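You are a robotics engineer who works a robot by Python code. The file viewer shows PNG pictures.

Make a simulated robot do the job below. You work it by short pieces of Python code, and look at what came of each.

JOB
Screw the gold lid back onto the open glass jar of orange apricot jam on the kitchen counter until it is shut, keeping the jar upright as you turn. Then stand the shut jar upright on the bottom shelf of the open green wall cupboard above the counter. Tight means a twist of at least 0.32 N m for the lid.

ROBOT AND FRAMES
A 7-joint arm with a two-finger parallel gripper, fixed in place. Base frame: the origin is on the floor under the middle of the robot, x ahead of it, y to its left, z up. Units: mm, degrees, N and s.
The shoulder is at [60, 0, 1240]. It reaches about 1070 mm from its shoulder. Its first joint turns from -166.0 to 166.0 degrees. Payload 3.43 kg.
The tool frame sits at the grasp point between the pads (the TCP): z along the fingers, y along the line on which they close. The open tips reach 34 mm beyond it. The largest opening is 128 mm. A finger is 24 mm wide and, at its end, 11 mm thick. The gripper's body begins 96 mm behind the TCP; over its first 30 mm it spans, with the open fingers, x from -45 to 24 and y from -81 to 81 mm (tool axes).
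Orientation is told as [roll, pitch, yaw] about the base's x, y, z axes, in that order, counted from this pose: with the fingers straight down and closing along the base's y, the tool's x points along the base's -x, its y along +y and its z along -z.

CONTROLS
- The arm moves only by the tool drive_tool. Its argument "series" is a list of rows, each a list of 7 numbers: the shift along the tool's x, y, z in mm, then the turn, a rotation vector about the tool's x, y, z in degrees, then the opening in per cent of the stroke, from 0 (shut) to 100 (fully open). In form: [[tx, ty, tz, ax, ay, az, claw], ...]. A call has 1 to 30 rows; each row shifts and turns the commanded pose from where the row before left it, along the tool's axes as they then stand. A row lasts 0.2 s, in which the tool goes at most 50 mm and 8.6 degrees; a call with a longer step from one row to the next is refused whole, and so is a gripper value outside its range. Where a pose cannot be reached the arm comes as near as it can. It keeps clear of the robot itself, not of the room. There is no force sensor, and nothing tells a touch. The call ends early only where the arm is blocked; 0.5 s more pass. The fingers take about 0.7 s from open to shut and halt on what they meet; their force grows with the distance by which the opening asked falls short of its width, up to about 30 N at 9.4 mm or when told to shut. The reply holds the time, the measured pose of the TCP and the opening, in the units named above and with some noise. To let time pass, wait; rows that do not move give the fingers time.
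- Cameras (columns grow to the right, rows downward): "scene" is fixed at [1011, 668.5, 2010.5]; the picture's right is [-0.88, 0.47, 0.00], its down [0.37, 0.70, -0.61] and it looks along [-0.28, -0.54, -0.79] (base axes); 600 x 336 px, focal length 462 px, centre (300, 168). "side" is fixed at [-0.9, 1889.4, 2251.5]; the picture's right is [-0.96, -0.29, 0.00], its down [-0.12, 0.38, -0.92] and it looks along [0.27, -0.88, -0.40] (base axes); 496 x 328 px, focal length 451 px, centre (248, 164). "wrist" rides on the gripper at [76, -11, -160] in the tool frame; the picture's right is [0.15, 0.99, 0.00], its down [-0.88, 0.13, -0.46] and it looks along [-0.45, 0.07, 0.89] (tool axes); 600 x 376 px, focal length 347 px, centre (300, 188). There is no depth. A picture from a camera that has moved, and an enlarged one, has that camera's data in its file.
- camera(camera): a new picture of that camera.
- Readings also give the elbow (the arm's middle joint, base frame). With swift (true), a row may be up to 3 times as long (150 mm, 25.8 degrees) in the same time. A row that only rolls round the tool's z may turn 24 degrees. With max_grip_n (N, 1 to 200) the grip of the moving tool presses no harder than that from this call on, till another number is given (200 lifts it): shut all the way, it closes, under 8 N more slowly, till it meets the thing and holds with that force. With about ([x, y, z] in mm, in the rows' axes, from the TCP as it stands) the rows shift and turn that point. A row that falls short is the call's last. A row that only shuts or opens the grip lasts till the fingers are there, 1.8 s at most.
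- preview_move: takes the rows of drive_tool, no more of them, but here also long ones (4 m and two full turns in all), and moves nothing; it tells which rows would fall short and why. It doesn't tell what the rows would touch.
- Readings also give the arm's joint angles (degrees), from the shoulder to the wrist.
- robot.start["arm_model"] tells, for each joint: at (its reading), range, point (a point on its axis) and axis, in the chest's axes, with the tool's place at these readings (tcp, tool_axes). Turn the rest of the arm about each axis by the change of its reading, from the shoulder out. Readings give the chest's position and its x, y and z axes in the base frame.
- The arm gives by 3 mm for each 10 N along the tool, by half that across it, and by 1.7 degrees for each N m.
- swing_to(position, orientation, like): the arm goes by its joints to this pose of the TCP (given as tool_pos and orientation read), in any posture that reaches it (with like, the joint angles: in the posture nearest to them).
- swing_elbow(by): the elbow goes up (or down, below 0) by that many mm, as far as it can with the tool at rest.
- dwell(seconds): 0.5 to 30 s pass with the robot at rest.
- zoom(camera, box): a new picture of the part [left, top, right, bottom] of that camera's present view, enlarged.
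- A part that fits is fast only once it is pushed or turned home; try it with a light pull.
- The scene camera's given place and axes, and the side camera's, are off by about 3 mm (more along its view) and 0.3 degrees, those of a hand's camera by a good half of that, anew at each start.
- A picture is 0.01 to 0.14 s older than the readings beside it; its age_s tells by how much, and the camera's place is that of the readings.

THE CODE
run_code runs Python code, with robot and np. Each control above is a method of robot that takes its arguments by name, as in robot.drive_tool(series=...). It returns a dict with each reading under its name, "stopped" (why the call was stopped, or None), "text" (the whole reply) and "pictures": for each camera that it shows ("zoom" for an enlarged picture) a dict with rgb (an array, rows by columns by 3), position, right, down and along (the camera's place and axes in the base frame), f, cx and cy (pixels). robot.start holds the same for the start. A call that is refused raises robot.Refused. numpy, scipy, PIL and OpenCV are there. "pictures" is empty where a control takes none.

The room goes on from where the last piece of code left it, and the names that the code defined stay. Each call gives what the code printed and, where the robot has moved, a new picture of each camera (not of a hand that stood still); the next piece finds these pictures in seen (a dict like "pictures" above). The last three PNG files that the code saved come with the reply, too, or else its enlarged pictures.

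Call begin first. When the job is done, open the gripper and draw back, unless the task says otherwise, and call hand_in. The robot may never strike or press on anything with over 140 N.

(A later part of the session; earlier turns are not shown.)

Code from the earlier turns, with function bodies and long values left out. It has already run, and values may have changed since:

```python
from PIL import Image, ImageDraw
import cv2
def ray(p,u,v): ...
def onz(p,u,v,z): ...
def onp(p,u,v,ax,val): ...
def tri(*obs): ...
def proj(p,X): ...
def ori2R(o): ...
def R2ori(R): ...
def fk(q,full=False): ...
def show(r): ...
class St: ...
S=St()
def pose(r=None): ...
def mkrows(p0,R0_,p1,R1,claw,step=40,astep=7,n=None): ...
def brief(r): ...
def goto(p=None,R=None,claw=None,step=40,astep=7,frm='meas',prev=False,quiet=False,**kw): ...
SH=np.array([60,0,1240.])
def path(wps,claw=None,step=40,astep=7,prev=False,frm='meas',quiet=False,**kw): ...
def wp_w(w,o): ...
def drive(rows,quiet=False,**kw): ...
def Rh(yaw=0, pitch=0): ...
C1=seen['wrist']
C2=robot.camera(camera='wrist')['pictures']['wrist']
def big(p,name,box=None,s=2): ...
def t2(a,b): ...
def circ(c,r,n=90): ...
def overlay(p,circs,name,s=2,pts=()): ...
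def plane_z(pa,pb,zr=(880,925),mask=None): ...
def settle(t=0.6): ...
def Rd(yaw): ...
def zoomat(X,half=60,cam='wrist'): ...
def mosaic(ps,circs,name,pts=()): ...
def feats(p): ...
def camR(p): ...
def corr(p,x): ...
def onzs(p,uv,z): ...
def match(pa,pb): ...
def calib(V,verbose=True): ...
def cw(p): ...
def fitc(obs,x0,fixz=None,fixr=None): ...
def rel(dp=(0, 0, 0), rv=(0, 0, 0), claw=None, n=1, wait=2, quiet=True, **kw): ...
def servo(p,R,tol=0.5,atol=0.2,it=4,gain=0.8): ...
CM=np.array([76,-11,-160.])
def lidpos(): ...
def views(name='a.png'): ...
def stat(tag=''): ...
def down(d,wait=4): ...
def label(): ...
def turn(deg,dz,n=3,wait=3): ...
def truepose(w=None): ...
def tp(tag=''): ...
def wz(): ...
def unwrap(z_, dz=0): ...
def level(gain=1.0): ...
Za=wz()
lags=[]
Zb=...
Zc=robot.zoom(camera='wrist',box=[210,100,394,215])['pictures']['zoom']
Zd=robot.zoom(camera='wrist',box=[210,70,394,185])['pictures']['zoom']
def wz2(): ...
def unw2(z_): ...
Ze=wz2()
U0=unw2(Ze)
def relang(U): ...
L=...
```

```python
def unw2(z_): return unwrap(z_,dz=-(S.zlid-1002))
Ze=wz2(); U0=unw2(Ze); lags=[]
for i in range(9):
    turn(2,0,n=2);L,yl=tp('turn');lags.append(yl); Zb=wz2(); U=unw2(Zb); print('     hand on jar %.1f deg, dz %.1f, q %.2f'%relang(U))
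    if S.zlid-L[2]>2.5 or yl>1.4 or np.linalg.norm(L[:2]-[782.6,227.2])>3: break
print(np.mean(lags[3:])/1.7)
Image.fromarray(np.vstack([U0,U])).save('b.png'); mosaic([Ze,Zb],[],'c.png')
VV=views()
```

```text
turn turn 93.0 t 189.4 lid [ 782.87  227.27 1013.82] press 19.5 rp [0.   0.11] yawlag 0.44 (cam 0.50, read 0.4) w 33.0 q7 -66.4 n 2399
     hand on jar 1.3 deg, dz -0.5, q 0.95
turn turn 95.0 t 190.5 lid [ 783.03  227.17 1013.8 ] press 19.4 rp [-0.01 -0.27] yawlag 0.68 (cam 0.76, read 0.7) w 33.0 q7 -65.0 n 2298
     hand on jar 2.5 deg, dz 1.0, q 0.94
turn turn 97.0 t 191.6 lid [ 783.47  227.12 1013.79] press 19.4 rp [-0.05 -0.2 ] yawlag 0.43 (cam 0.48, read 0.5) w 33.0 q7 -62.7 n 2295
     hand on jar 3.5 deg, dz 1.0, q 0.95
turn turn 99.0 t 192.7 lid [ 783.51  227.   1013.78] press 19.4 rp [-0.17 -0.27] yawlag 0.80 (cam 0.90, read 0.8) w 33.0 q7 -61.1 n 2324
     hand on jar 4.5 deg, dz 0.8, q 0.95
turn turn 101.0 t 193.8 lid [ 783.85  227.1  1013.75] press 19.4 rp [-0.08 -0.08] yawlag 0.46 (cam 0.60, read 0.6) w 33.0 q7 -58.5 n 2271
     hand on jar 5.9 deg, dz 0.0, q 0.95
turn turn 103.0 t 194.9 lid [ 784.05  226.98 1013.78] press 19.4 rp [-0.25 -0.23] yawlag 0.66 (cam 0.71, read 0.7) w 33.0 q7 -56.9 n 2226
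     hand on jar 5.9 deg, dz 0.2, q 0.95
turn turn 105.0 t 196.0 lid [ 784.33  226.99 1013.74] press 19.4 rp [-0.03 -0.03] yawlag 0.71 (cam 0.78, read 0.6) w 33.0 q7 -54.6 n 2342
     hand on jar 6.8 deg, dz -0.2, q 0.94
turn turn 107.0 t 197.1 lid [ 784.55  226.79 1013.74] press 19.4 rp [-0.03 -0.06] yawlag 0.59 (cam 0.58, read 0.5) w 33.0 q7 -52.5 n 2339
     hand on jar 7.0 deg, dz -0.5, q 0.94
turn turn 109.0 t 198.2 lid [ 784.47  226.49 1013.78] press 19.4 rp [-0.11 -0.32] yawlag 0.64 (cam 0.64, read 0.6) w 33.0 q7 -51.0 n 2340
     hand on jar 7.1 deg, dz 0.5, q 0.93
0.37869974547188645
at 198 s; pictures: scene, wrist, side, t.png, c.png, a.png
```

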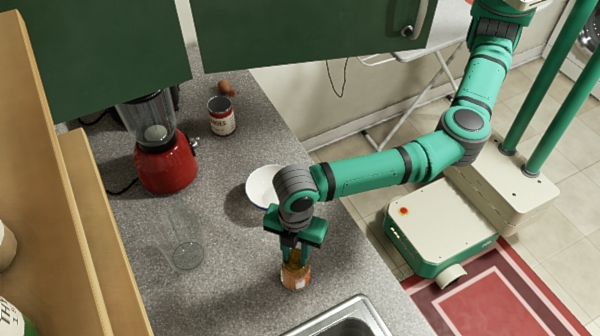

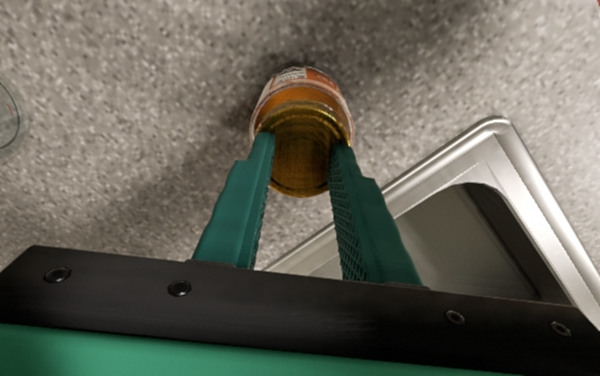

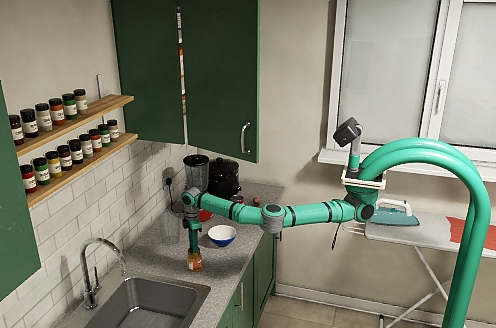

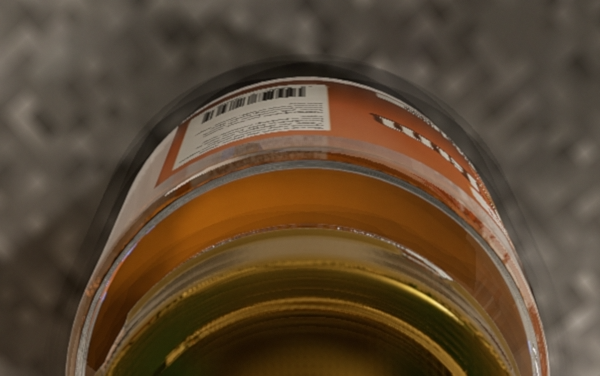

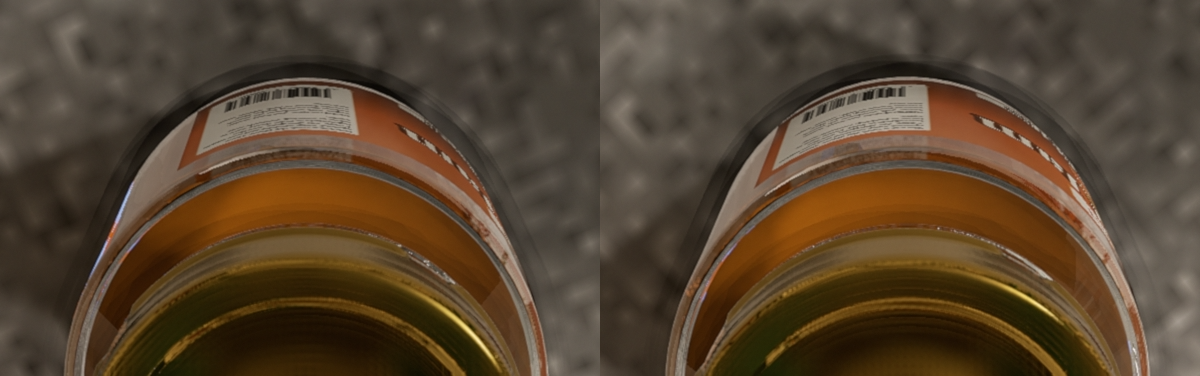

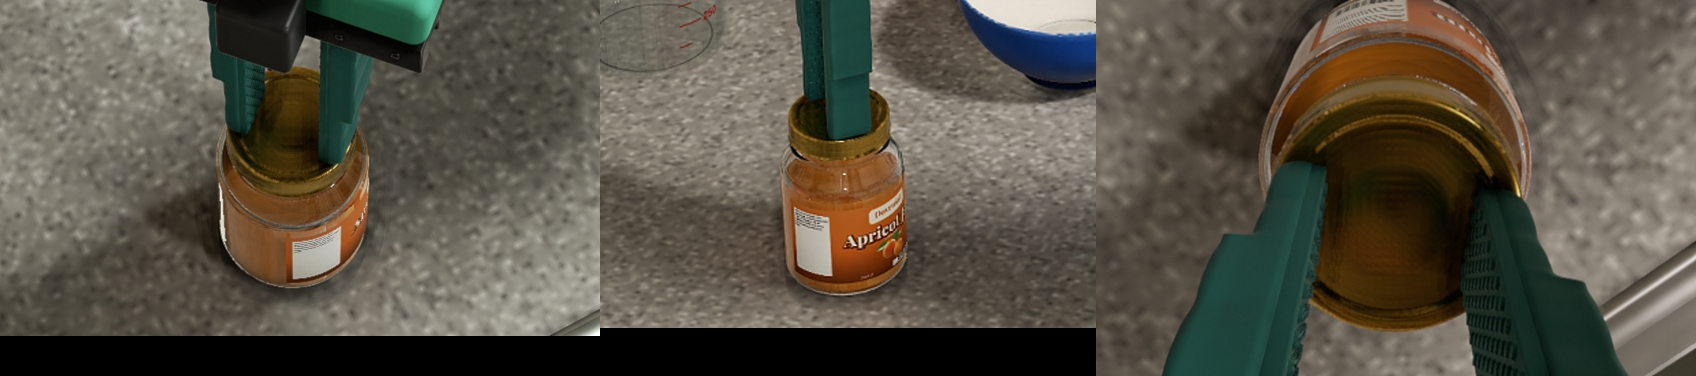

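```python
for i in range(3):
    down(2,wait=3); L,_=tp('press')
lags=[]
for i in range(10):
    turn(2,0,n=2);L,yl=tp('turn');lags.append(yl); Zb=wz2(); U=unw2(Zb); print('     hand on jar %.1f deg, dz %.1f, q %.2f'%relang(U))
    if S.zlid-L[2]>2.5 or yl>1.4 or np.linalg.norm(L[:2]-[782.6,227.2])>5: break
print(np.mean(lags[3:])/1.7)
mosaic([Ze,Zb],[],'c.png')
VV=views()
```

```text
press turn 109.0 t 199.1 lid [ 784.45  226.47 1013.74] press 21.4 rp [-0.12 -0.34] yawlag 0.44 (cam 0.43, read 0.5) w 33.0 q7 -50.7 n 2248
press turn 109.0 t 200.0 lid [ 784.54  226.43 1013.7 ] press 23.4 rp [-0.03 -0.27] yawlag 0.31 (cam 0.31, read 0.3) w 33.0 q7 -50.5 n 2291
press turn 109.0 t 200.9 lid [ 784.62  226.48 1013.64] press 25.3 rp [-0.05 -0.15] yawlag 0.21 (cam 0.20, read 0.1) w 33.0 q7 -50.2 n 2311
turn turn 111.0 t 202.0 lid [ 784.7   226.51 1013.66] press 25.3 rp [-0.05 -0.01] yawlag 0.53 (cam 0.57, read 0.6) w 33.0 q7 -48.3 n 2370
     hand on jar 9.0 deg, dz -0.8, q 0.93
turn turn 113.0 t 203.1 lid [ 784.6   226.38 1013.66] press 25.3 rp [-0.15 -0.17] yawlag 0.58 (cam 0.55, read 0.6) w 33.0 q7 -46.6 n 2305
     hand on jar 10.6 deg, dz -0.5, q 0.93
turn turn 115.0 t 204.2 lid [ 784.73  226.23 1013.65] press 25.3 rp [-0.09 -0.25] yawlag 0.76 (cam 0.81, read 0.8) w 33.0 q7 -44.9 n 2328
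     hand on jar 11.7 deg, dz 0.2, q 0.92
turn turn 117.0 t 205.3 lid [ 784.72  226.17 1013.64] press 25.3 rp [-0.12 -0.3 ] yawlag 0.94 (cam 1.04, read 1.0) w 33.0 q7 -43.1 n 2438
     hand on jar 12.6 deg, dz 0.2, q 0.91
turn turn 119.0 t 206.4 lid [ 784.61  225.82 1013.64] press 25.3 rp [-0.17 -0.27] yawlag 0.66 (cam 0.80, read 0.8) w 33.0 q7 -40.8 n 2343
     hand on jar 12.9 deg, dz 0.0, q 0.92
turn turn 121.0 t 207.5 lid [ 784.65  225.69 1013.65] press 25.3 rp [-0.17 -0.24] yawlag 0.77 (cam 0.74, read 0.8) w 33.0 q7 -39.0 n 2525
     hand on jar 13.2 deg, dz 0.0, q 0.90
turn turn 123.0 t 208.6 lid [ 784.28  225.5  1013.64] press 25.3 rp [-0.28 -0.26] yawlag 0.80 (cam 0.84, read 0.7) w 33.0 q7 -37.1 n 2498
     hand on jar 13.3 deg, dz -0.2, q 0.91
turn turn 125.0 t 209.7 lid [ 783.98  225.44 1013.65] press 25.3 rp [-0.3 -0.1] yawlag 0.63 (cam 0.62, read 0.7) w 33.0 q7 -34.8 n 2604
     hand on jar 13.6 deg, dz -0.8, q 0.91
turn turn 127.0 t 210.8 lid [ 783.99  225.69 1013.65] press 25.3 rp [-0.1  -0.13] yawlag 0.57 (cam 0.60, read 0.6) w 33.0 q7 -32.8 n 2661
     hand on jar 14.1 deg, dz 0.0, q 0.88
turn turn 129.0 t 211.9 lid [ 783.99  225.77 1013.66] press 25.3 rp [-0.03 -0.26] yawlag 0.68 (cam 0.73, read 0.7) w 33.0 q7 -31.0 n 2613
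     hand on jar 14.5 deg, dz 0.5, q 0.86
0.42384688783837726
at 212 s; pictures: scene, wrist, side, t.png, c.png, a.png
```

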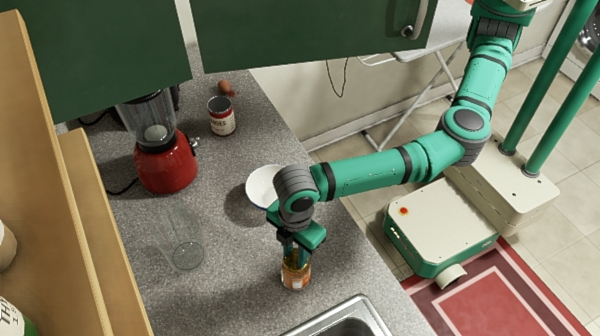

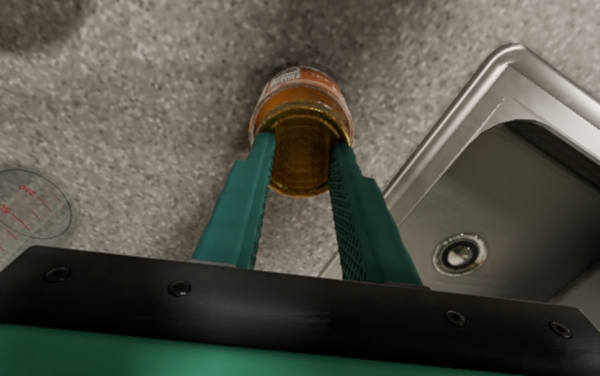

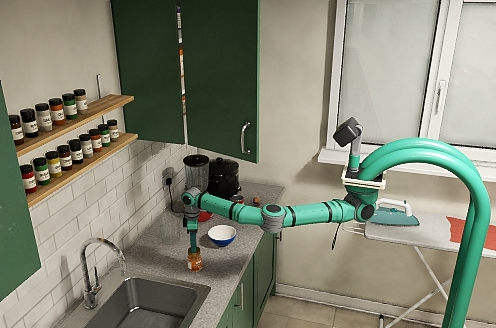

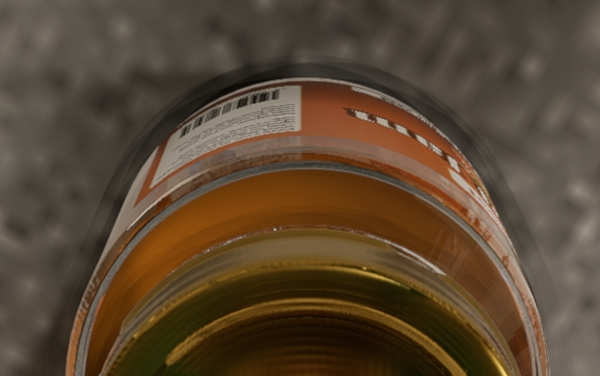

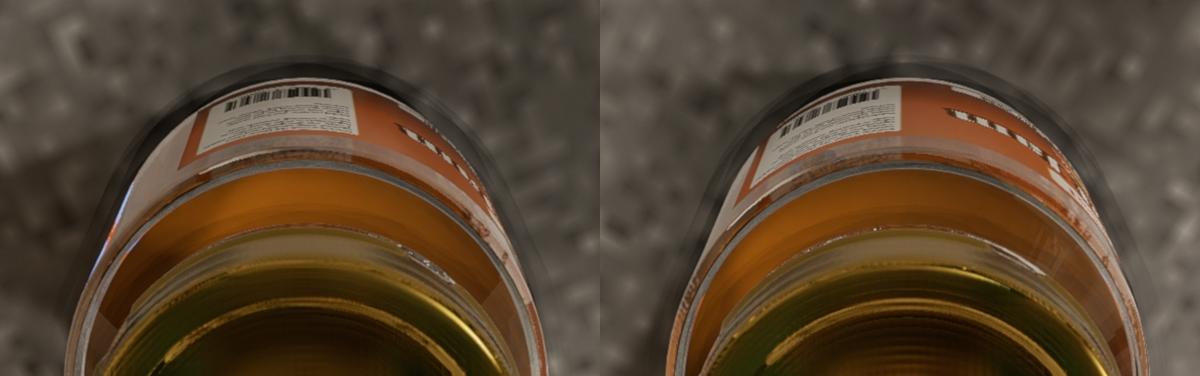

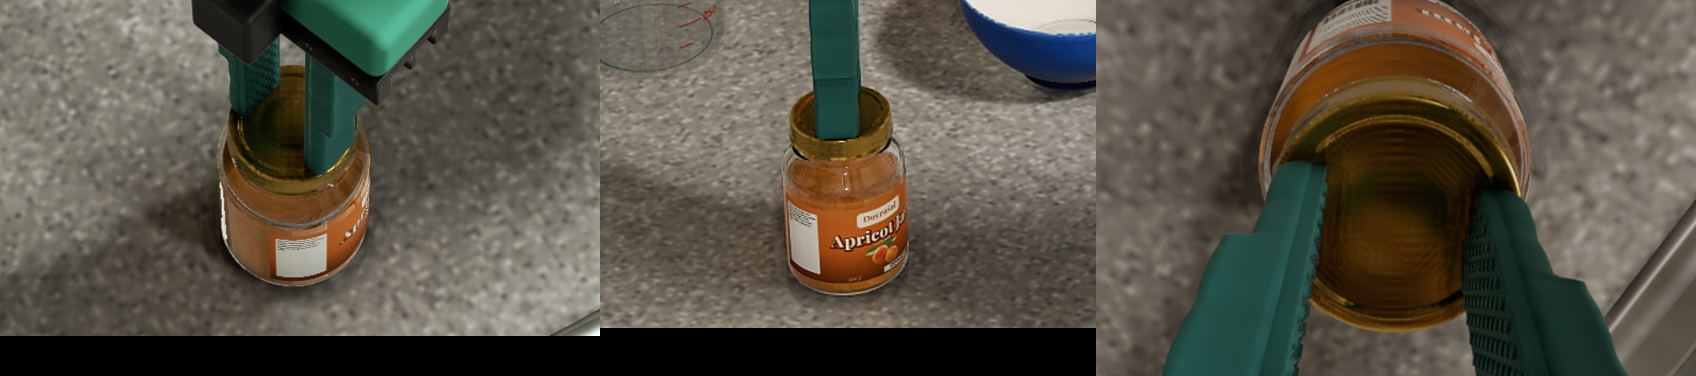

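```python
U0=unw2(wz2())
def relang(U):
    g=lambda x:cv2.cvtColor(x,cv2.COLOR_RGB2GRAY).astype(np.float32)
    t=g(U0)[40:160,150:480]; m=cv2.matchTemplate(g(U),t,cv2.TM_CCOEFF_NORMED); _,mx,_,loc=cv2.minMaxLoc(m)
    return -(loc[0]-150)*0.1,(loc[1]-40)*.25,mx
for i in range(3):
    turn(12,0,n=4,wait=0);L,yl=tp('turn'); print('     further %.1f deg, dz %.1f, q %.2f'%relang(unw2(wz2())))
    if S.zlid-L[2]>2.5 or yl>1.6 or np.linalg.norm(L[:2]-[782.6,227.2])>5: break
for d in [5,5,5,5,4]:
    down(-d,wait=1)
tp('eased'); print('     further %.1f deg, dz %.1f, q %.2f'%relang(unw2(wz2())))
down(-6,wait=1);down(-20,wait=1);down(-25,wait=3); tp('clear')
S.claw=100; drive([[0,0,0,0,0,0,100]]*3)
for d in [2,2,2,2,2,2]:
    turn(d,0,n=2);tp('free')
VV=views()
```

```text
turn turn 141.0 t 213.1 lid [ 784.26  225.88 1013.66] press 25.3 rp [-0.05 -0.25] yawlag 0.79 (cam 0.67, read 0.6) w 33.0 q7 -19.0 n 2828
     further 0.2 deg, dz 0.0, q 0.96
turn turn 153.0 t 214.1 lid [ 784.67  225.96 1013.69] press 25.3 rp [-0.02 -0.31] yawlag 1.46 (cam 1.19, read 1.1) w 33.0 q7 -7.2 n 2623
     further 0.6 deg, dz 0.5, q 0.96
turn turn 165.0 t 215.1 lid [ 784.95  225.94 1013.67] press 25.3 rp [ 0.12 -0.35] yawlag 1.33 (cam 1.09, read 1.0) w 33.0 q7 4.8 n 2590
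     further 1.2 deg, dz 0.8, q 0.95
eased turn 165.0 t 217.6 lid [ 784.53  226.38 1014.21] press 1.9 rp [-0.01  0.02] yawlag 0.05 (cam 0.18, read 0.0) w 33.6 q7 5.9 n 2601
     further 1.9 deg, dz -1.2, q 0.92
clear turn 165.0 t 219.6 lid [ 783.43  226.33 1061.04] press -2.3 rp [0.29 0.24] yawlag 0.04 (cam 0.09, read 0.2) w 33.0 q7 6.5 n 2459
t 221.0 pos [783.1, 227.1, 1098.9] ori [0.0, 0.0, -14.9] w 127.8 q [-41.8, 94.9, 83.3, 49.6, -90.2, -98.5, 6.7] elb [405.5, 258.6, 1280.4] 
free turn 167.0 t 222.1 lid [ 783.24  226.42 1061.52] press -1.8 rp [0.32 0.16] yawlag 0.22 (cam 0.32, read 0.2) w 127.8 q7 8.3 n 2687
free turn 169.0 t 223.2 lid [ 783.3   226.56 1062.67] press -0.7 rp [0.08 0.14] yawlag 0.14 (cam 0.23, read 0.2) w 127.8 q7 10.6 n 2634
free turn 171.0 t 224.3 lid [ 782.93  226.34 1062.24] press -1.1 rp [0.33 0.36] yawlag 0.31 (cam 0.39, read 0.4) w 127.8 q7 12.2 n 2651
free turn 173.0 t 225.4 lid [ 783.23  226.97 1062.2 ] press -1.1 rp [0.13 0.33] yawlag -0.13 (cam -0.09, read -0.1) w 127.8 q7 15.0 n 2557
free turn 175.0 t 226.5 lid [ 783.04  226.73 1062.71] press -0.6 rp [0.43 0.29] yawlag 0.08 (cam 0.09, read 0.2) w 127.8 q7 16.4 n 2599
free turn 177.0 t 227.6 lid [ 784.19  227.18 1061.94] press -1.4 rp [0.36 0.22] yawlag -0.09 (cam -0.01, read -0.1) w 127.8 q7 18.9 n 2601
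at 228 s; pictures: scene, wrist, side, a.png
```

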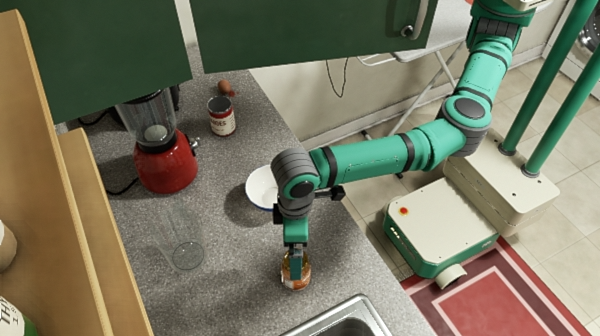

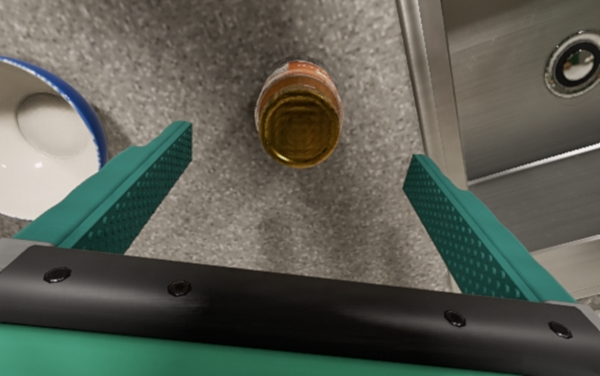

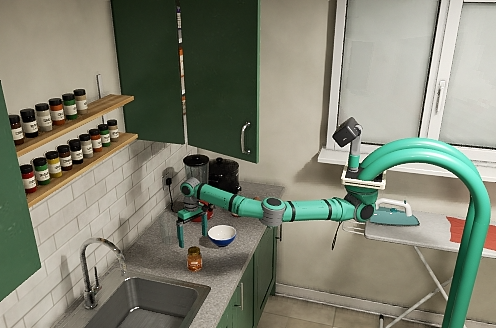

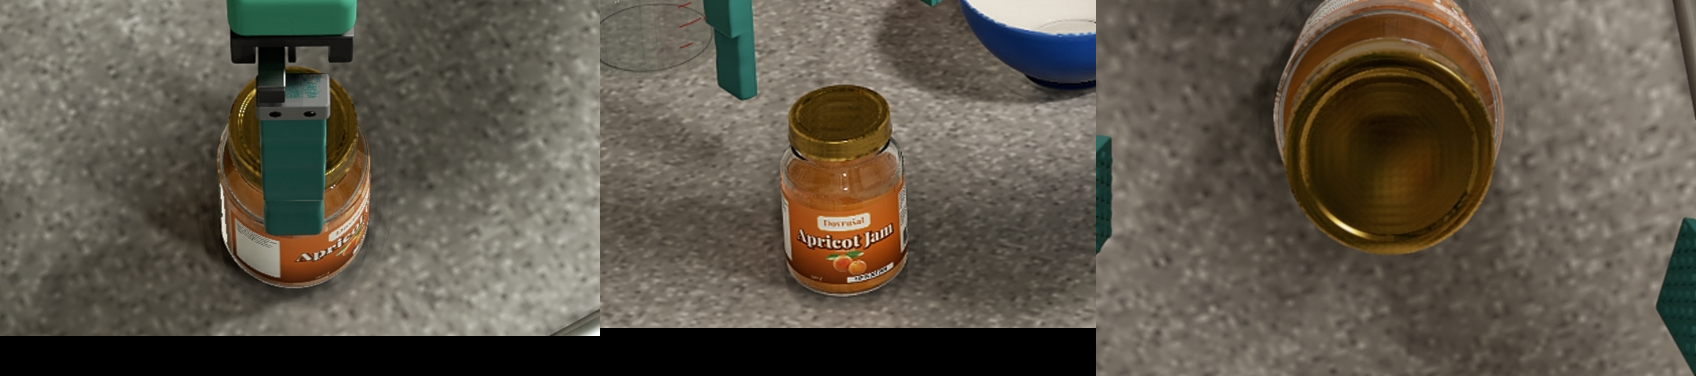

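```python
c1,c2=cw(C1),cw(C2)
def t2(a,b): return tri((c1,a[0]/2,a[1]/2),(c2,b[0]/2,b[1]/2))
print('ring',t2((568,394),(672,458)),'can',t2((510,372),(600,418)),'yellow',t2((815,268),(946,333)))
drive([[0,0,0,0,0,15.3,100]]*9); settle()
JAR2=np.array([784.5,226.3]); Rg=Rh(12,18); G=np.array([*JAR2,962.])
wps=[([745,215,1105],Rh(14,55)),([700,208,1070],Rh(12,30)),(G-110*Rg[:,2]+[0,0,15],Rg)]
t=path(wps,prev=True,step=25,astep=6)
if 'every row' in t:
    for w in wps: path([w],step=25,astep=6); settle()
    w=robot.camera(camera='wrist')['pictures']['wrist']
    overlay(cw(w),[([*JAR2,1017],29.5),([*JAR2,913],34)],'a.png')
```

```text
ring (array([1001.63, -190.15, 1497.4 ]), [0.6, 0.6]) can (array([1073.74, -144.23, 1495.39]), [0.6, 0.6]) yellow (array([ 985.63, -340.9 , 1606.24]), [0.2, 0.2])
t 230.0 pos [783.1, 227.1, 1100.3] ori [-0.2, 0.2, -164.6] w 127.8 q [-41.9, 94.9, 83.0, 50.1, -89.7, -98.7, 156.1] elb [406.9, 257.7, 1279.3] 
t 230.6 pos [783.2, 227.1, 1100.1] ori [-0.4, 0.4, -164.6] w 127.8 q [-41.9, 94.9, 83.0, 50.2, -89.6, -98.7, 156.1] elb [406.9, 257.7, 1279.3] 
14 rows: every row is in reach
t 232.2 pos [745.9, 214.8, 1104.9] ori [0.3, 34.8, -165.8] w 127.8 q [-65.5, 91.2, 82.8, 99.0, -67.3, -73.4, 129.9] elb [276.8, 381.0, 1256.4] 
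t 232.8 pos [746.0, 215.1, 1106.6] ori [0.1, 34.6, -165.9] w 127.8 q [-65.5, 91.2, 82.8, 99.1, -67.3, -73.6, 129.8] elb [276.4, 375.8, 1256.5] 
t 234.3 pos [697.6, 207.4, 1069.7] ori [0.3, 60.1, -167.9] w 127.8 q [-78.7, 78.9, 90.5, 121.6, -28.7, -62.7, 114.2] elb [183.3, 409.0, 1156.3] 
t 234.9 pos [699.0, 208.8, 1068.4] ori [0.3, 60.1, -167.9] w 127.8 q [-78.6, 78.9, 90.5, 121.5, -28.7, -62.7, 114.2] elb [183.7, 408.8, 1158.4] 
t 236.2 pos [682.1, 204.6, 1011.4] ori [-0.3, 72.0, -168.3] w 127.8 q [-84.5, 66.4, 99.5, 123.7, -1.9, -56.4, 109.6] elb [137.0, 386.4, 1059.6] 
t 236.8 pos [681.4, 204.5, 1010.5] ori [-0.3, 71.9, -168.4] w 127.8 q [-84.5, 66.5, 99.5, 123.8, -2.0, -56.4, 109.6] elb [136.0, 389.7, 1060.9]
at 237 s; pictures: scene, wrist, side, a.png
```

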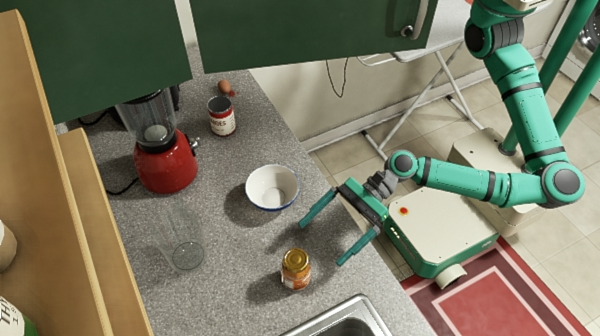

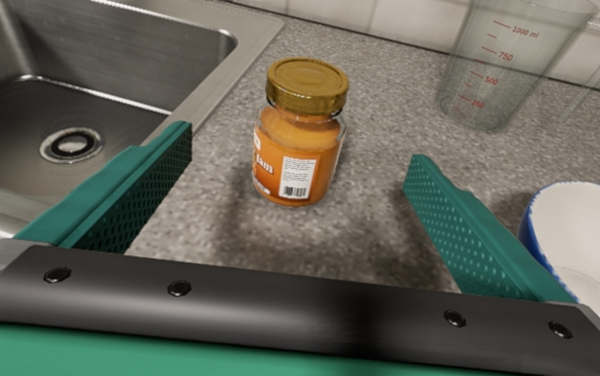

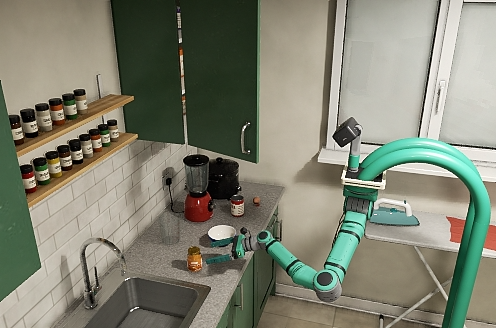

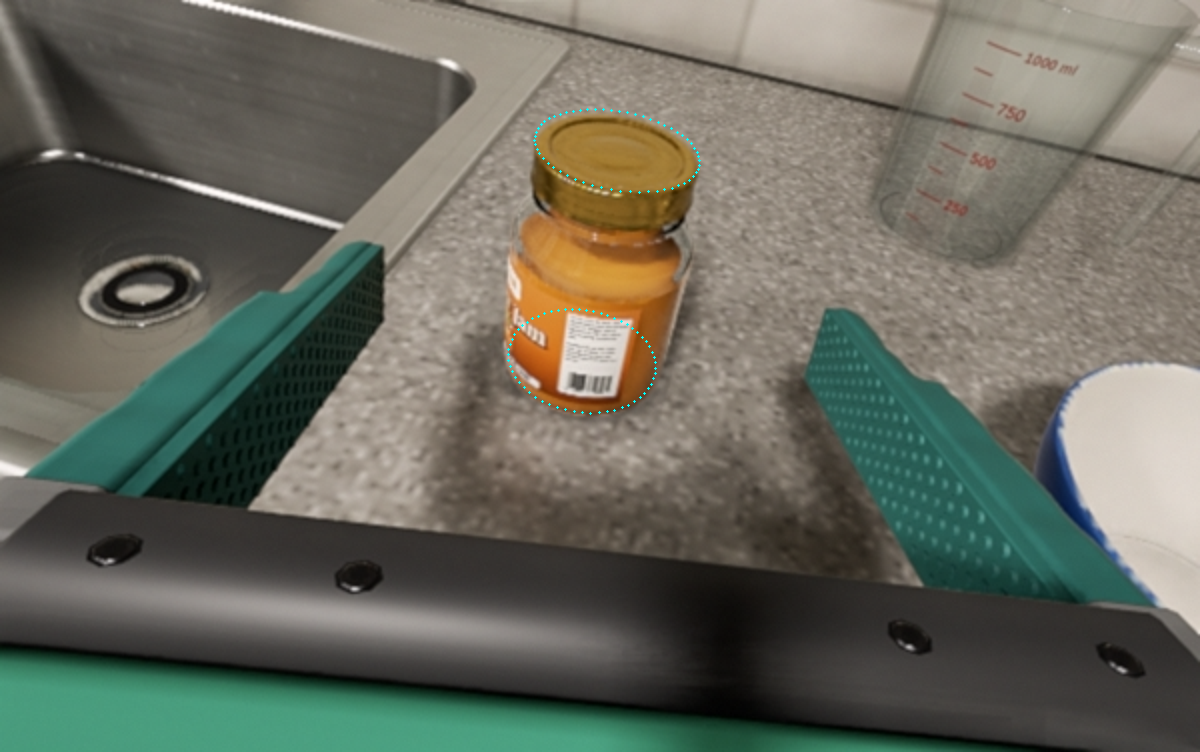

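```python
def gold(w):
    a=w['rgb'].astype(float); r_,g_,b_=a[...,0],a[...,1],a[...,2]
    m=(g_>0.62*r_)&(g_<0.9*r_)&(b_<0.4*r_)&(r_>50)
    m=cv2.morphologyEx(m.astype(np.uint8),cv2.MORPH_OPEN,np.ones((5,5)))
    n,lab,st,ce=cv2.connectedComponentsWithStats(m); k=1+np.argmax(st[1:,4]); return ce[k]
path([(G-70*Rg[:,2]+[0,0,5],Rg)],step=15); settle()
w=cw(robot.camera(camera='wrist')['pictures']['wrist']); c=onz(w,*gold(w),1011); print(c)
if np.linalg.norm(c[:2]-JAR2)<10:
    path([(G,Rg)],step=12); settle()
    servo(G,Rg,tol=1.5,atol=0.5,it=1)
VV=views()
```

```text
t 238.4 pos [719.0, 212.9, 988.7] ori [-0.3, 71.9, -168.4] w 127.8 q [-80.6, 65.4, 99.0, 116.4, -0.7, -52.7, 108.8] elb [163.4, 380.5, 1053.7] 
t 239.0 pos [719.0, 213.0, 988.6] ori [-0.3, 71.9, -168.4] w 127.8 q [-80.6, 65.4, 99.0, 116.4, -0.7, -52.7, 108.8] elb [163.9, 383.2, 1055.5] 
[ 753.35  223.11 1011.  ]
at 239 s; pictures: scene, wrist, side, a.png
```

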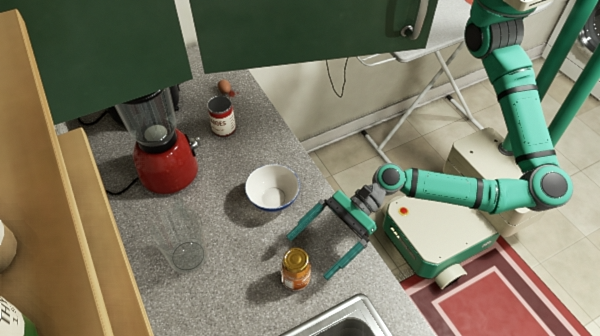

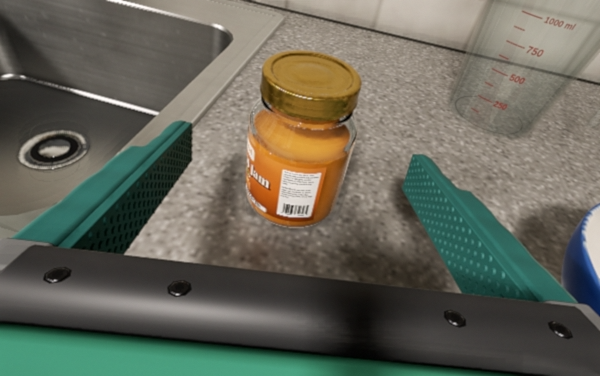

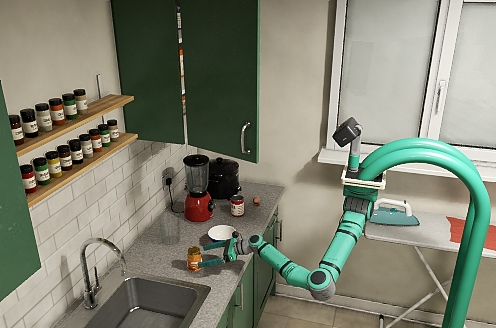

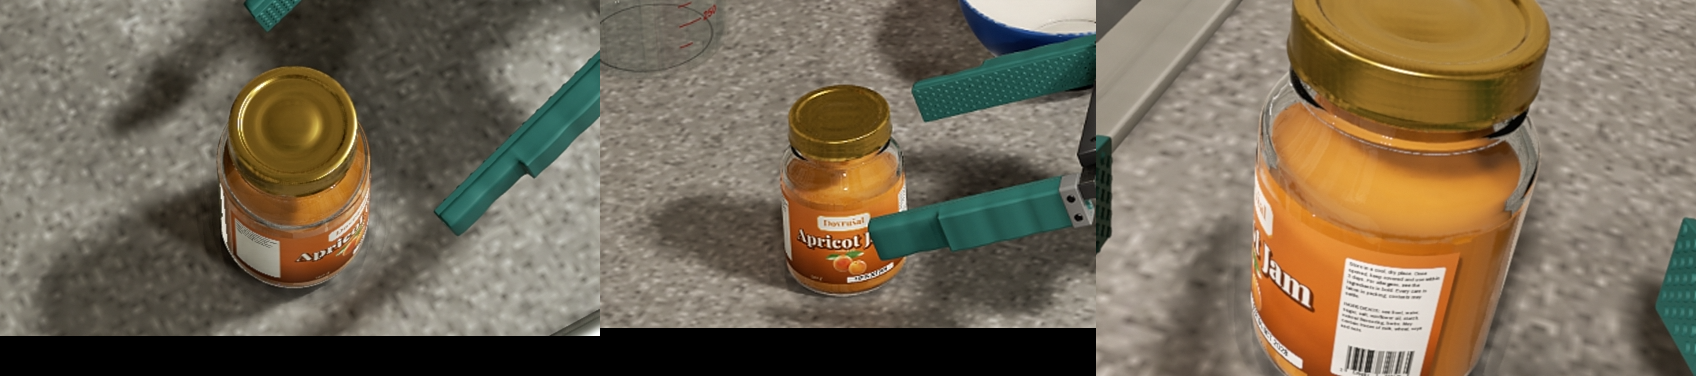

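```python
print(onz(w,312,73,1016))
path([(G,Rg)],step=12); settle()
print('offset',G-pose()[0])
drive([[0,0,0,0,0,0,c] for c in (85,72,64,58,54,50,45)],quiet=True); S.claw=0
drive([[0,0,0,0,0,0,0]]*3); settle()
ZG=robot.camera(camera='wrist')['pictures']['wrist']; GP,GR=pose()
rel([0,0,40],n=5,wait=3,quiet=False)
VV=views()
```

```text
[ 783.31  226.14 1016.  ]
t 240.6 pos [784.1, 225.2, 961.1] ori [0.3, 72.3, -167.3] w 127.8 q [-73.0, 64.3, 96.6, 103.3, 1.0, -46.8, 107.1] elb [213.3, 363.0, 1046.9] 
t 241.2 pos [786.3, 224.4, 960.9] ori [0.3, 72.3, -167.3] w 127.8 q [-73.0, 64.3, 96.7, 103.2, 1.1, -46.7, 107.1] elb [212.2, 362.2, 1045.8] 
offset [-1.8  1.9  1.1]
t 244.2 pos [784.0, 223.3, 962.4] ori [0.3, 72.2, -167.1] w 69.9 q [-72.9, 64.3, 96.6, 103.3, 1.1, -47.1, 107.1] elb [212.2, 362.2, 1045.8] 
t 244.8 pos [784.0, 223.3, 962.4] ori [0.3, 72.2, -167.1] w 69.9 q [-72.9, 64.3, 96.6, 103.3, 1.1, -47.1, 107.1] elb [212.2, 362.2, 1045.8] 
t 246.5 pos [785.3, 225.6, 1002.4] ori [-0.1, 72.2, -167.8] w 69.9 q [-72.6, 68.2, 94.9, 105.6, -3.6, -49.3, 108.0] elb [217.9, 369.2, 1075.7]
at 247 s; pictures: scene, wrist, side, a.png
```

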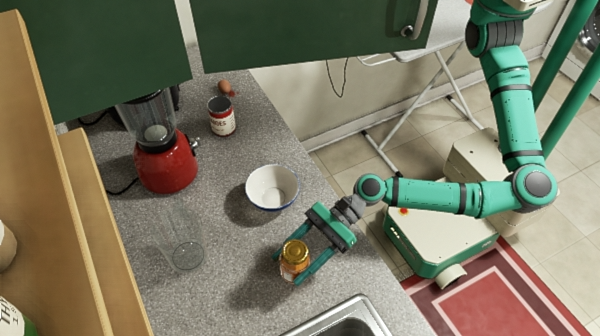

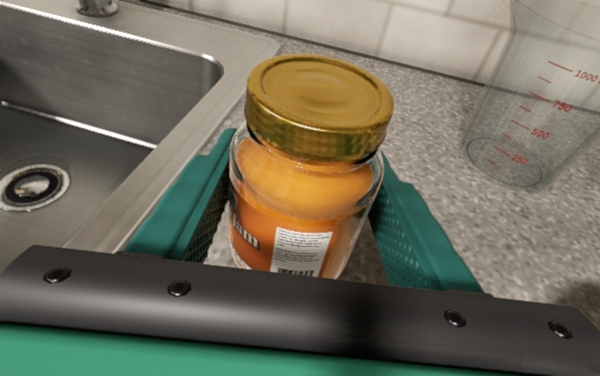

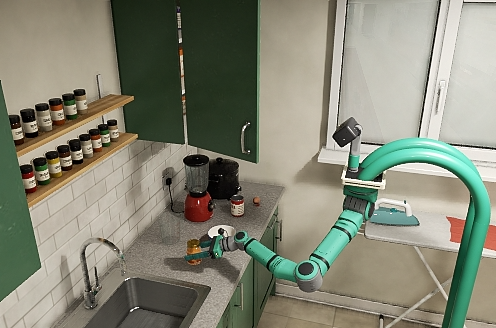

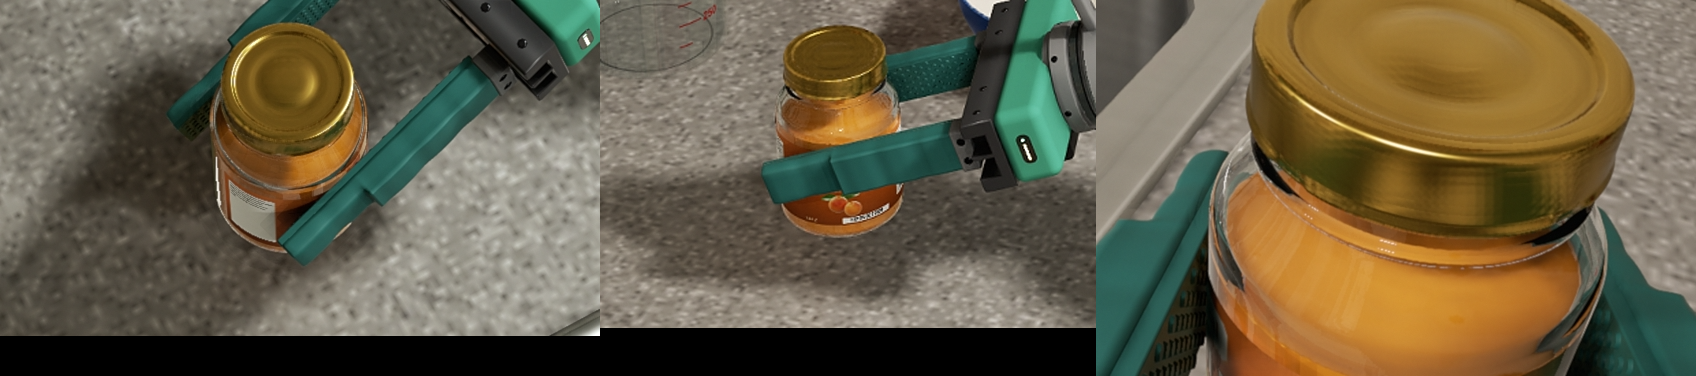

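```python
DA=np.array([870,40.]);DB=np.array([485,160.])
def doordist(P):
    P=np.atleast_2d(P);u=(DB-DA);t=np.clip((P[:,:2]-DA)@u/(u@u),0,1)
    return np.sqrt(np.sum((P[:,:2]-DA-t[:,None]*u)**2,1)+np.maximum(0,1478-P[:,2])**2)
def clear():
    p,R=pose();e=np.array(S.r['elbow']);w=p-251*R[:,2];s=np.linspace(0,1,30)[:,None]
    d=[doordist(a+(b-a)*s).min() for a,b in((SH,e),(e,w),(w,p))]; print('   door distance',np.round(d)); return min(d)
for w in [([760,200,1110],Rh(10,18)),([745,0,1160],Rh(0,18)),([745,-180,1230],Rh(-10,18)),([755,-185,1380],Rh(-10,18))]:
    t=path([w],prev=True,step=25)
    if 'every row' not in t: break
    path([w],step=25); S.r=robot.dwell(seconds=0.5)
    if clear()<170: break
```

```text
5 rows: every row is in reach
t 247.9 pos [760.5, 198.0, 1110.6] ori [-0.1, 72.1, -170.5] w 69.9 q [-73.7, 77.1, 89.1, 115.3, -16.1, -55.6, 110.8] elb [218.5, 392.2, 1147.1] 
   door distance [450. 292. 292.]
9 rows: every row is in reach
t 250.6 pos [746.8, 2.5, 1160.8] ori [0.3, 72.2, -179.4] w 69.9 q [-58.7, 80.8, 85.3, 124.3, -18.5, -69.4, 106.5] elb [316.9, 346.1, 1174.8] 
   door distance [382. 267. 280.]
8 rows: every row is in reach
t 253.2 pos [742.9, -183.9, 1229.5] ori [-0.2, 71.7, 170.0] w 69.9 q [-39.5, 87.6, 79.1, 120.9, -25.8, -76.1, 105.5] elb [422.7, 244.1, 1230.6] 
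   door distance [273. 231. 329.]
7 rows: every row is in reach
t 256.1 pos [756.0, -182.9, 1381.3] ori [0.4, 72.2, 170.5] w 69.9 q [-37.0, 98.4, 66.4, 111.4, -41.6, -76.7, 113.6] elb [425.6, 226.7, 1319.7] 
   door distance [182. 128. 265.]
at 257 s; pictures: scene, wrist, side
```

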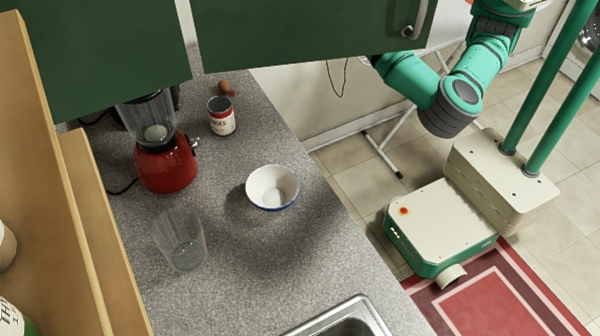

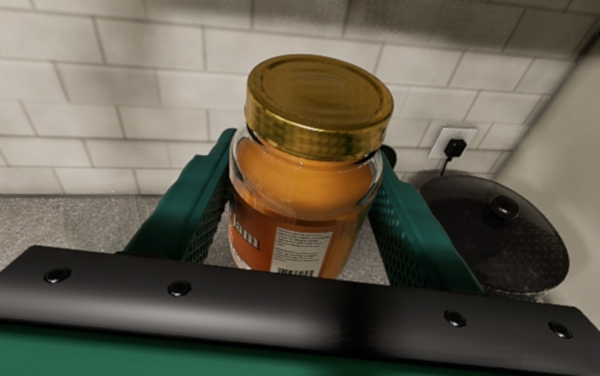

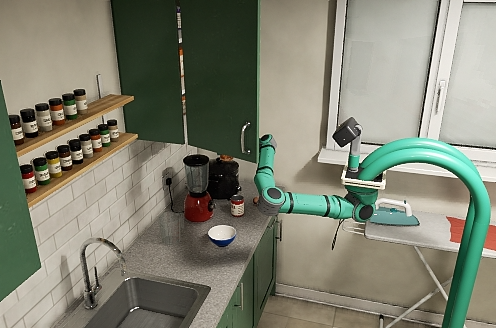

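```python
r=robot.swing_elbow(by=-170); S.r=r; brief(r); print(r['text']); settle(); clear()
```

```text
t 258.2 pos [755.5, -181.7, 1380.9] ori [0.5, 72.0, 170.5] w 69.9 q [-18.8, 73.6, 39.7, 111.4, -23.6, -95.4, 142.5] elb [473.2, 110.7, 1146.8] 
t: 258.2
tool_pos: [755.5, -181.7, 1380.9]
orientation: [0.5, 72.0, 170.5]
gripper_width: 69.9
joint angles: [-18.8, 73.6, 39.7, 111.4, -23.6, -95.4, 142.5]
elbow: [473.2, 110.7, 1146.8]
chest position: [51.0, -18.1, 1241.7]
chest axes: [[1.0, 0.0001, 0.0075], [-0.0002, 0.9999, 0.0143], [-0.0075, -0.0143, 0.9999]]
t 258.8 pos [754.8, -183.6, 1381.2] ori [0.4, 72.2, 170.2] w 69.9 q [-18.8, 73.7, 39.8, 111.5, -23.6, -95.4, 142.4] elb [466.6, 113.2, 1145.9] 
   door distance [333. 236. 266.]
at 259 s; pictures: scene, wrist, side
```

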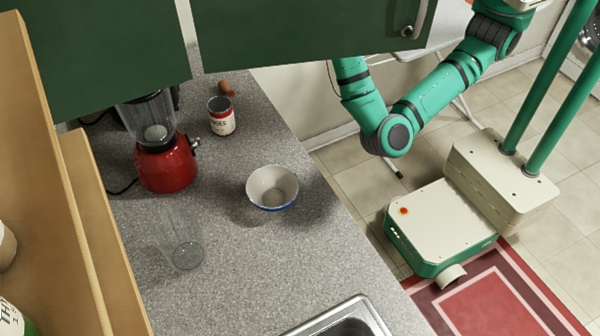

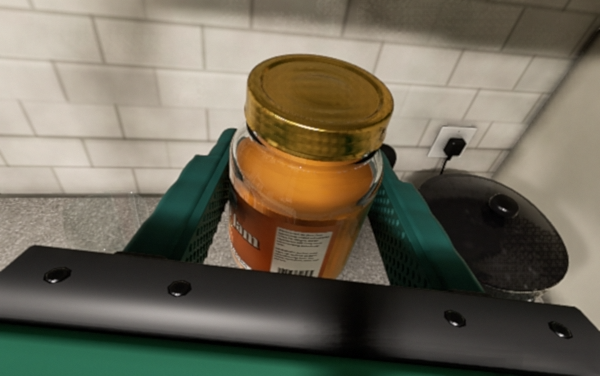

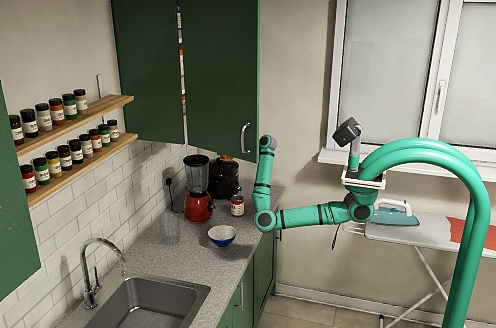

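```python
Rp=Rh(-5,18)
for w in [([765,-180,1450],Rp),([780,-175,1515],Rp),([800,-170,1572],Rp)]:
    t=path([w],prev=True,step=20)
    if 'every row' not in t: break
    path([w],step=20); S.r=robot.dwell(seconds=0.5)
    if clear()<175:
        S.r=robot.swing_elbow(by=-60); settle(); 
        if clear()<160: break
w=robot.camera(camera='wrist')['pictures']['wrist']
overlay(cw(w),[([970,-168,1496],35)],'a.png',pts=[[893,y,1496] for y in range(-340,40,40)])
```

```text
4 rows: every row is in reach
t 260.0 pos [762.8, -179.8, 1449.2] ori [-0.1, 72.1, 174.9] w 69.9 q [-15.3, 82.3, 37.4, 103.7, -22.8, -99.8, 141.7] elb [487.2, 91.6, 1214.3] 
   door distance [272. 208. 244.]
4 rows: every row is in reach
t 261.7 pos [782.5, -174.1, 1518.4] ori [-0.1, 72.0, 174.9] w 69.9 q [-13.6, 89.8, 34.8, 93.6, -25.8, -97.8, 144.9] elb [487.8, 78.7, 1271.3] 
   door distance [221. 175. 230.]
3 rows: every row is in reach
t 263.2 pos [802.2, -169.5, 1570.4] ori [-0.1, 71.7, 174.8] w 69.9 q [-12.0, 96.1, 33.3, 83.4, -27.7, -95.0, 148.2] elb [482.1, 67.0, 1319.7] 
   door distance [181. 155. 220.]
t 265.5 pos [802.1, -169.3, 1570.3] ori [0.1, 71.7, 175.0] w 69.9 q [4.5, 89.2, 11.6, 83.5, -4.2, -100.7, 167.5] elb [492.6, -43.6, 1269.9] 
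   door distance [283. 230. 220.]
at 266 s; pictures: scene, wrist, side, a.png
```

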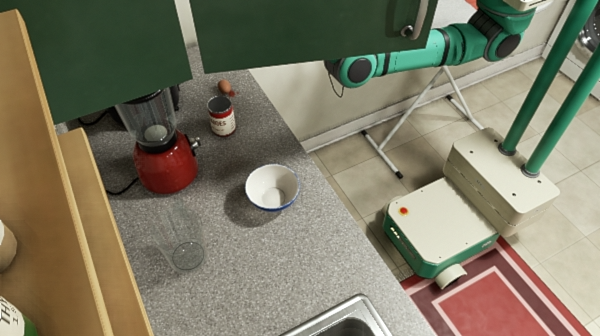

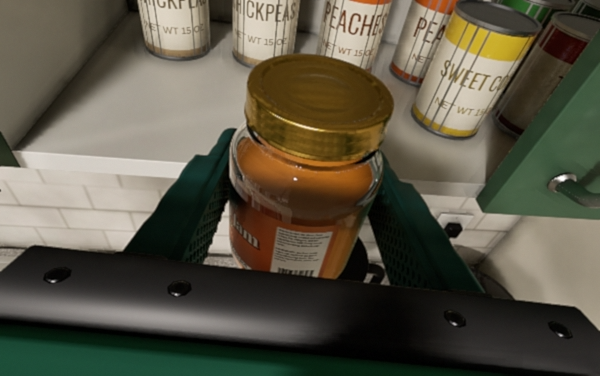

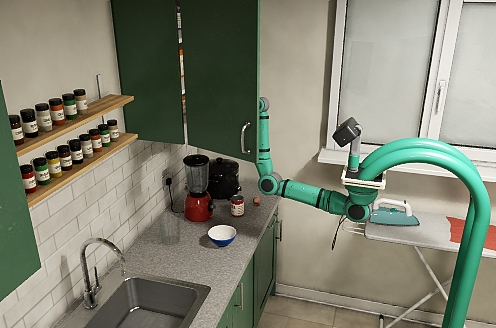

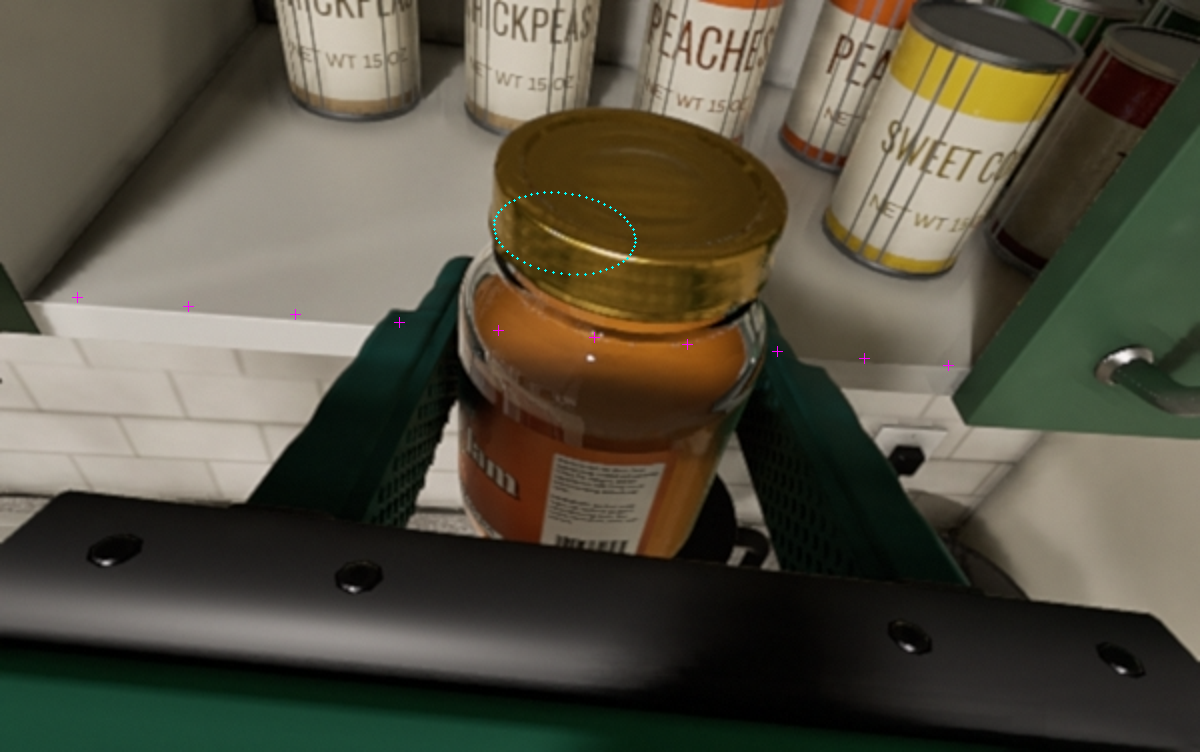

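```python
for w in [([880,-166,1563],Rp),([965,-165,1562],Rp)]:
    t=path([w],prev=True,step=15)
    if 'every row' not in t: break
    path([w],step=15); settle()
    if clear()<140: break
w=robot.camera(camera='wrist')['pictures']['wrist']
mosaic([ZG,w],[],'a.png')
```

```text
6 rows: every row is in reach
t 267.2 pos [877.6, -167.5, 1561.9] ori [0.1, 71.7, 175.0] w 69.9 q [-3.0, 94.1, 23.6, 68.7, -16.2, -86.9, 160.0] elb [492.7, 3.7, 1309.4] 
t 267.8 pos [877.7, -167.6, 1562.0] ori [0.1, 71.7, 175.0] w 69.9 q [-3.0, 94.1, 23.6, 68.7, -16.2, -86.8, 160.0] elb [492.7, 3.7, 1309.4] 
   door distance [224. 189. 206.]
6 rows: every row is in reach
t 269.5 pos [964.4, -164.8, 1563.0] ori [0.6, 72.2, 175.5] w 69.9 q [0.6, 101.4, 24.3, 43.1, -17.0, -69.6, 164.6] elb [479.6, -19.2, 1363.8] 
t 270.1 pos [964.4, -164.6, 1562.8] ori [0.6, 72.2, 175.6] w 69.9 q [0.6, 101.4, 24.3, 43.1, -17.0, -69.6, 164.6] elb [478.5, -20.6, 1361.4] 
   door distance [210. 190. 196.]
at 270 s; pictures: scene, wrist, side, t.png, a.png
```

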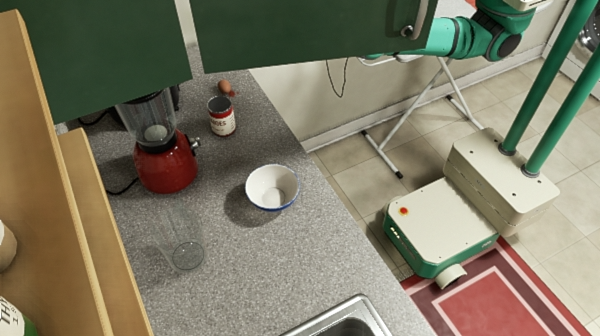

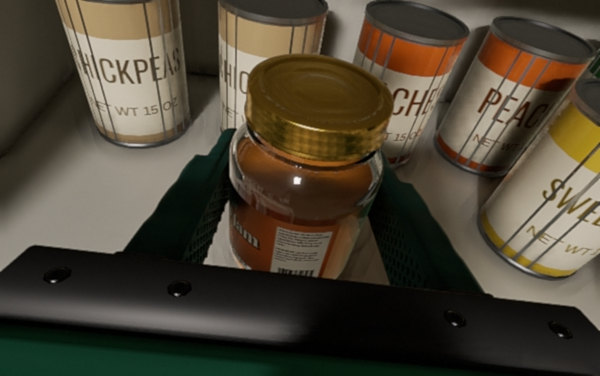

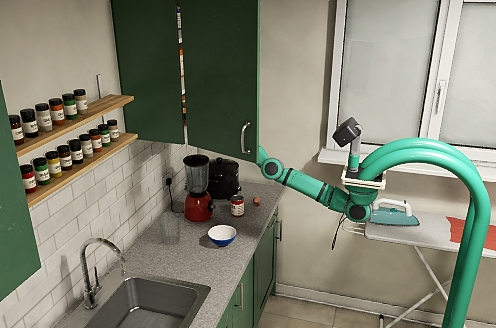

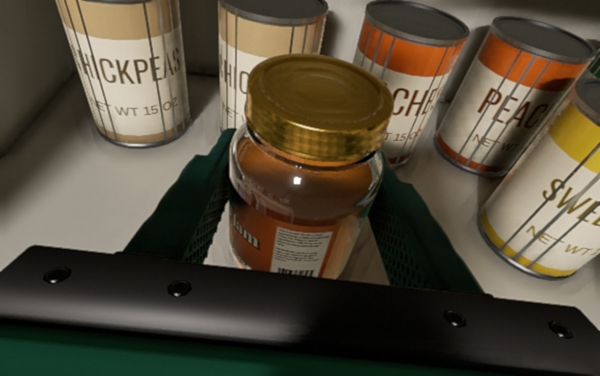

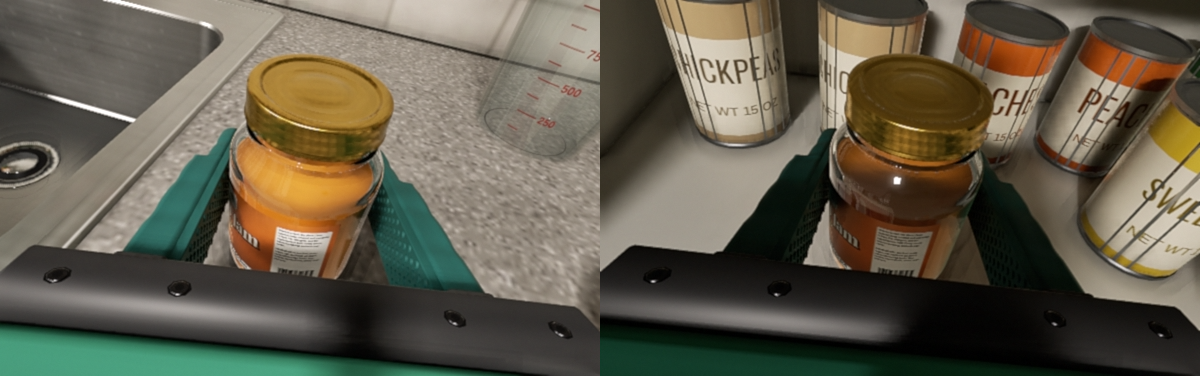

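```python
def zz():
    w=robot.camera(camera='wrist')['pictures']['wrist']; p,R=pose()
    return p[2],(w['position']-R@CM)[2]
cz=1562.0
print(zz())
rel([0,0,-8],n=3,wait=3); cz-=8; print(cz,zz())
for i in range(11):
    rel([0,0,-1.5],wait=3); cz-=1.5; a,b=zz(); print('%.1f  %.1f %.1f lag %.1f'%(cz,a,b,(a+b)/2-cz),S.r['orientation'],S.r['joint angles'])
    if (a+b)/2-cz>2.6: break
```

```text
(np.float64(1562.8), np.float64(1560.9648121199336))
1554.0 (np.float64(1554.5), np.float64(1553.8648121199335))
1552.5  1553.1 1553.7 lag 0.9 [0.6, 72.2, 175.6] [0.1, 100.1, 24.4, 45.0, -16.9, -70.0, 164.2]
1551.0  1552.7 1551.6 lag 1.1 [0.6, 72.2, 175.6] [0.2, 100.1, 24.5, 44.7, -16.9, -69.7, 164.2]
1549.5  1551.0 1550.6 lag 1.3 [0.6, 72.2, 175.6] [0.1, 99.9, 24.5, 44.9, -16.8, -69.8, 164.2]
1548.0  1548.9 1549.7 lag 1.3 [0.6, 72.3, 175.6] [0.0, 99.6, 24.5, 45.5, -16.8, -70.0, 164.0]
1546.5  1550.7 1551.1 lag 4.4 [1.1, 72.4, 176.1] [-0.1, 99.4, 24.4, 45.9, -16.9, -70.3, 163.9]
at 276 s; pictures: scene, wrist, side
```

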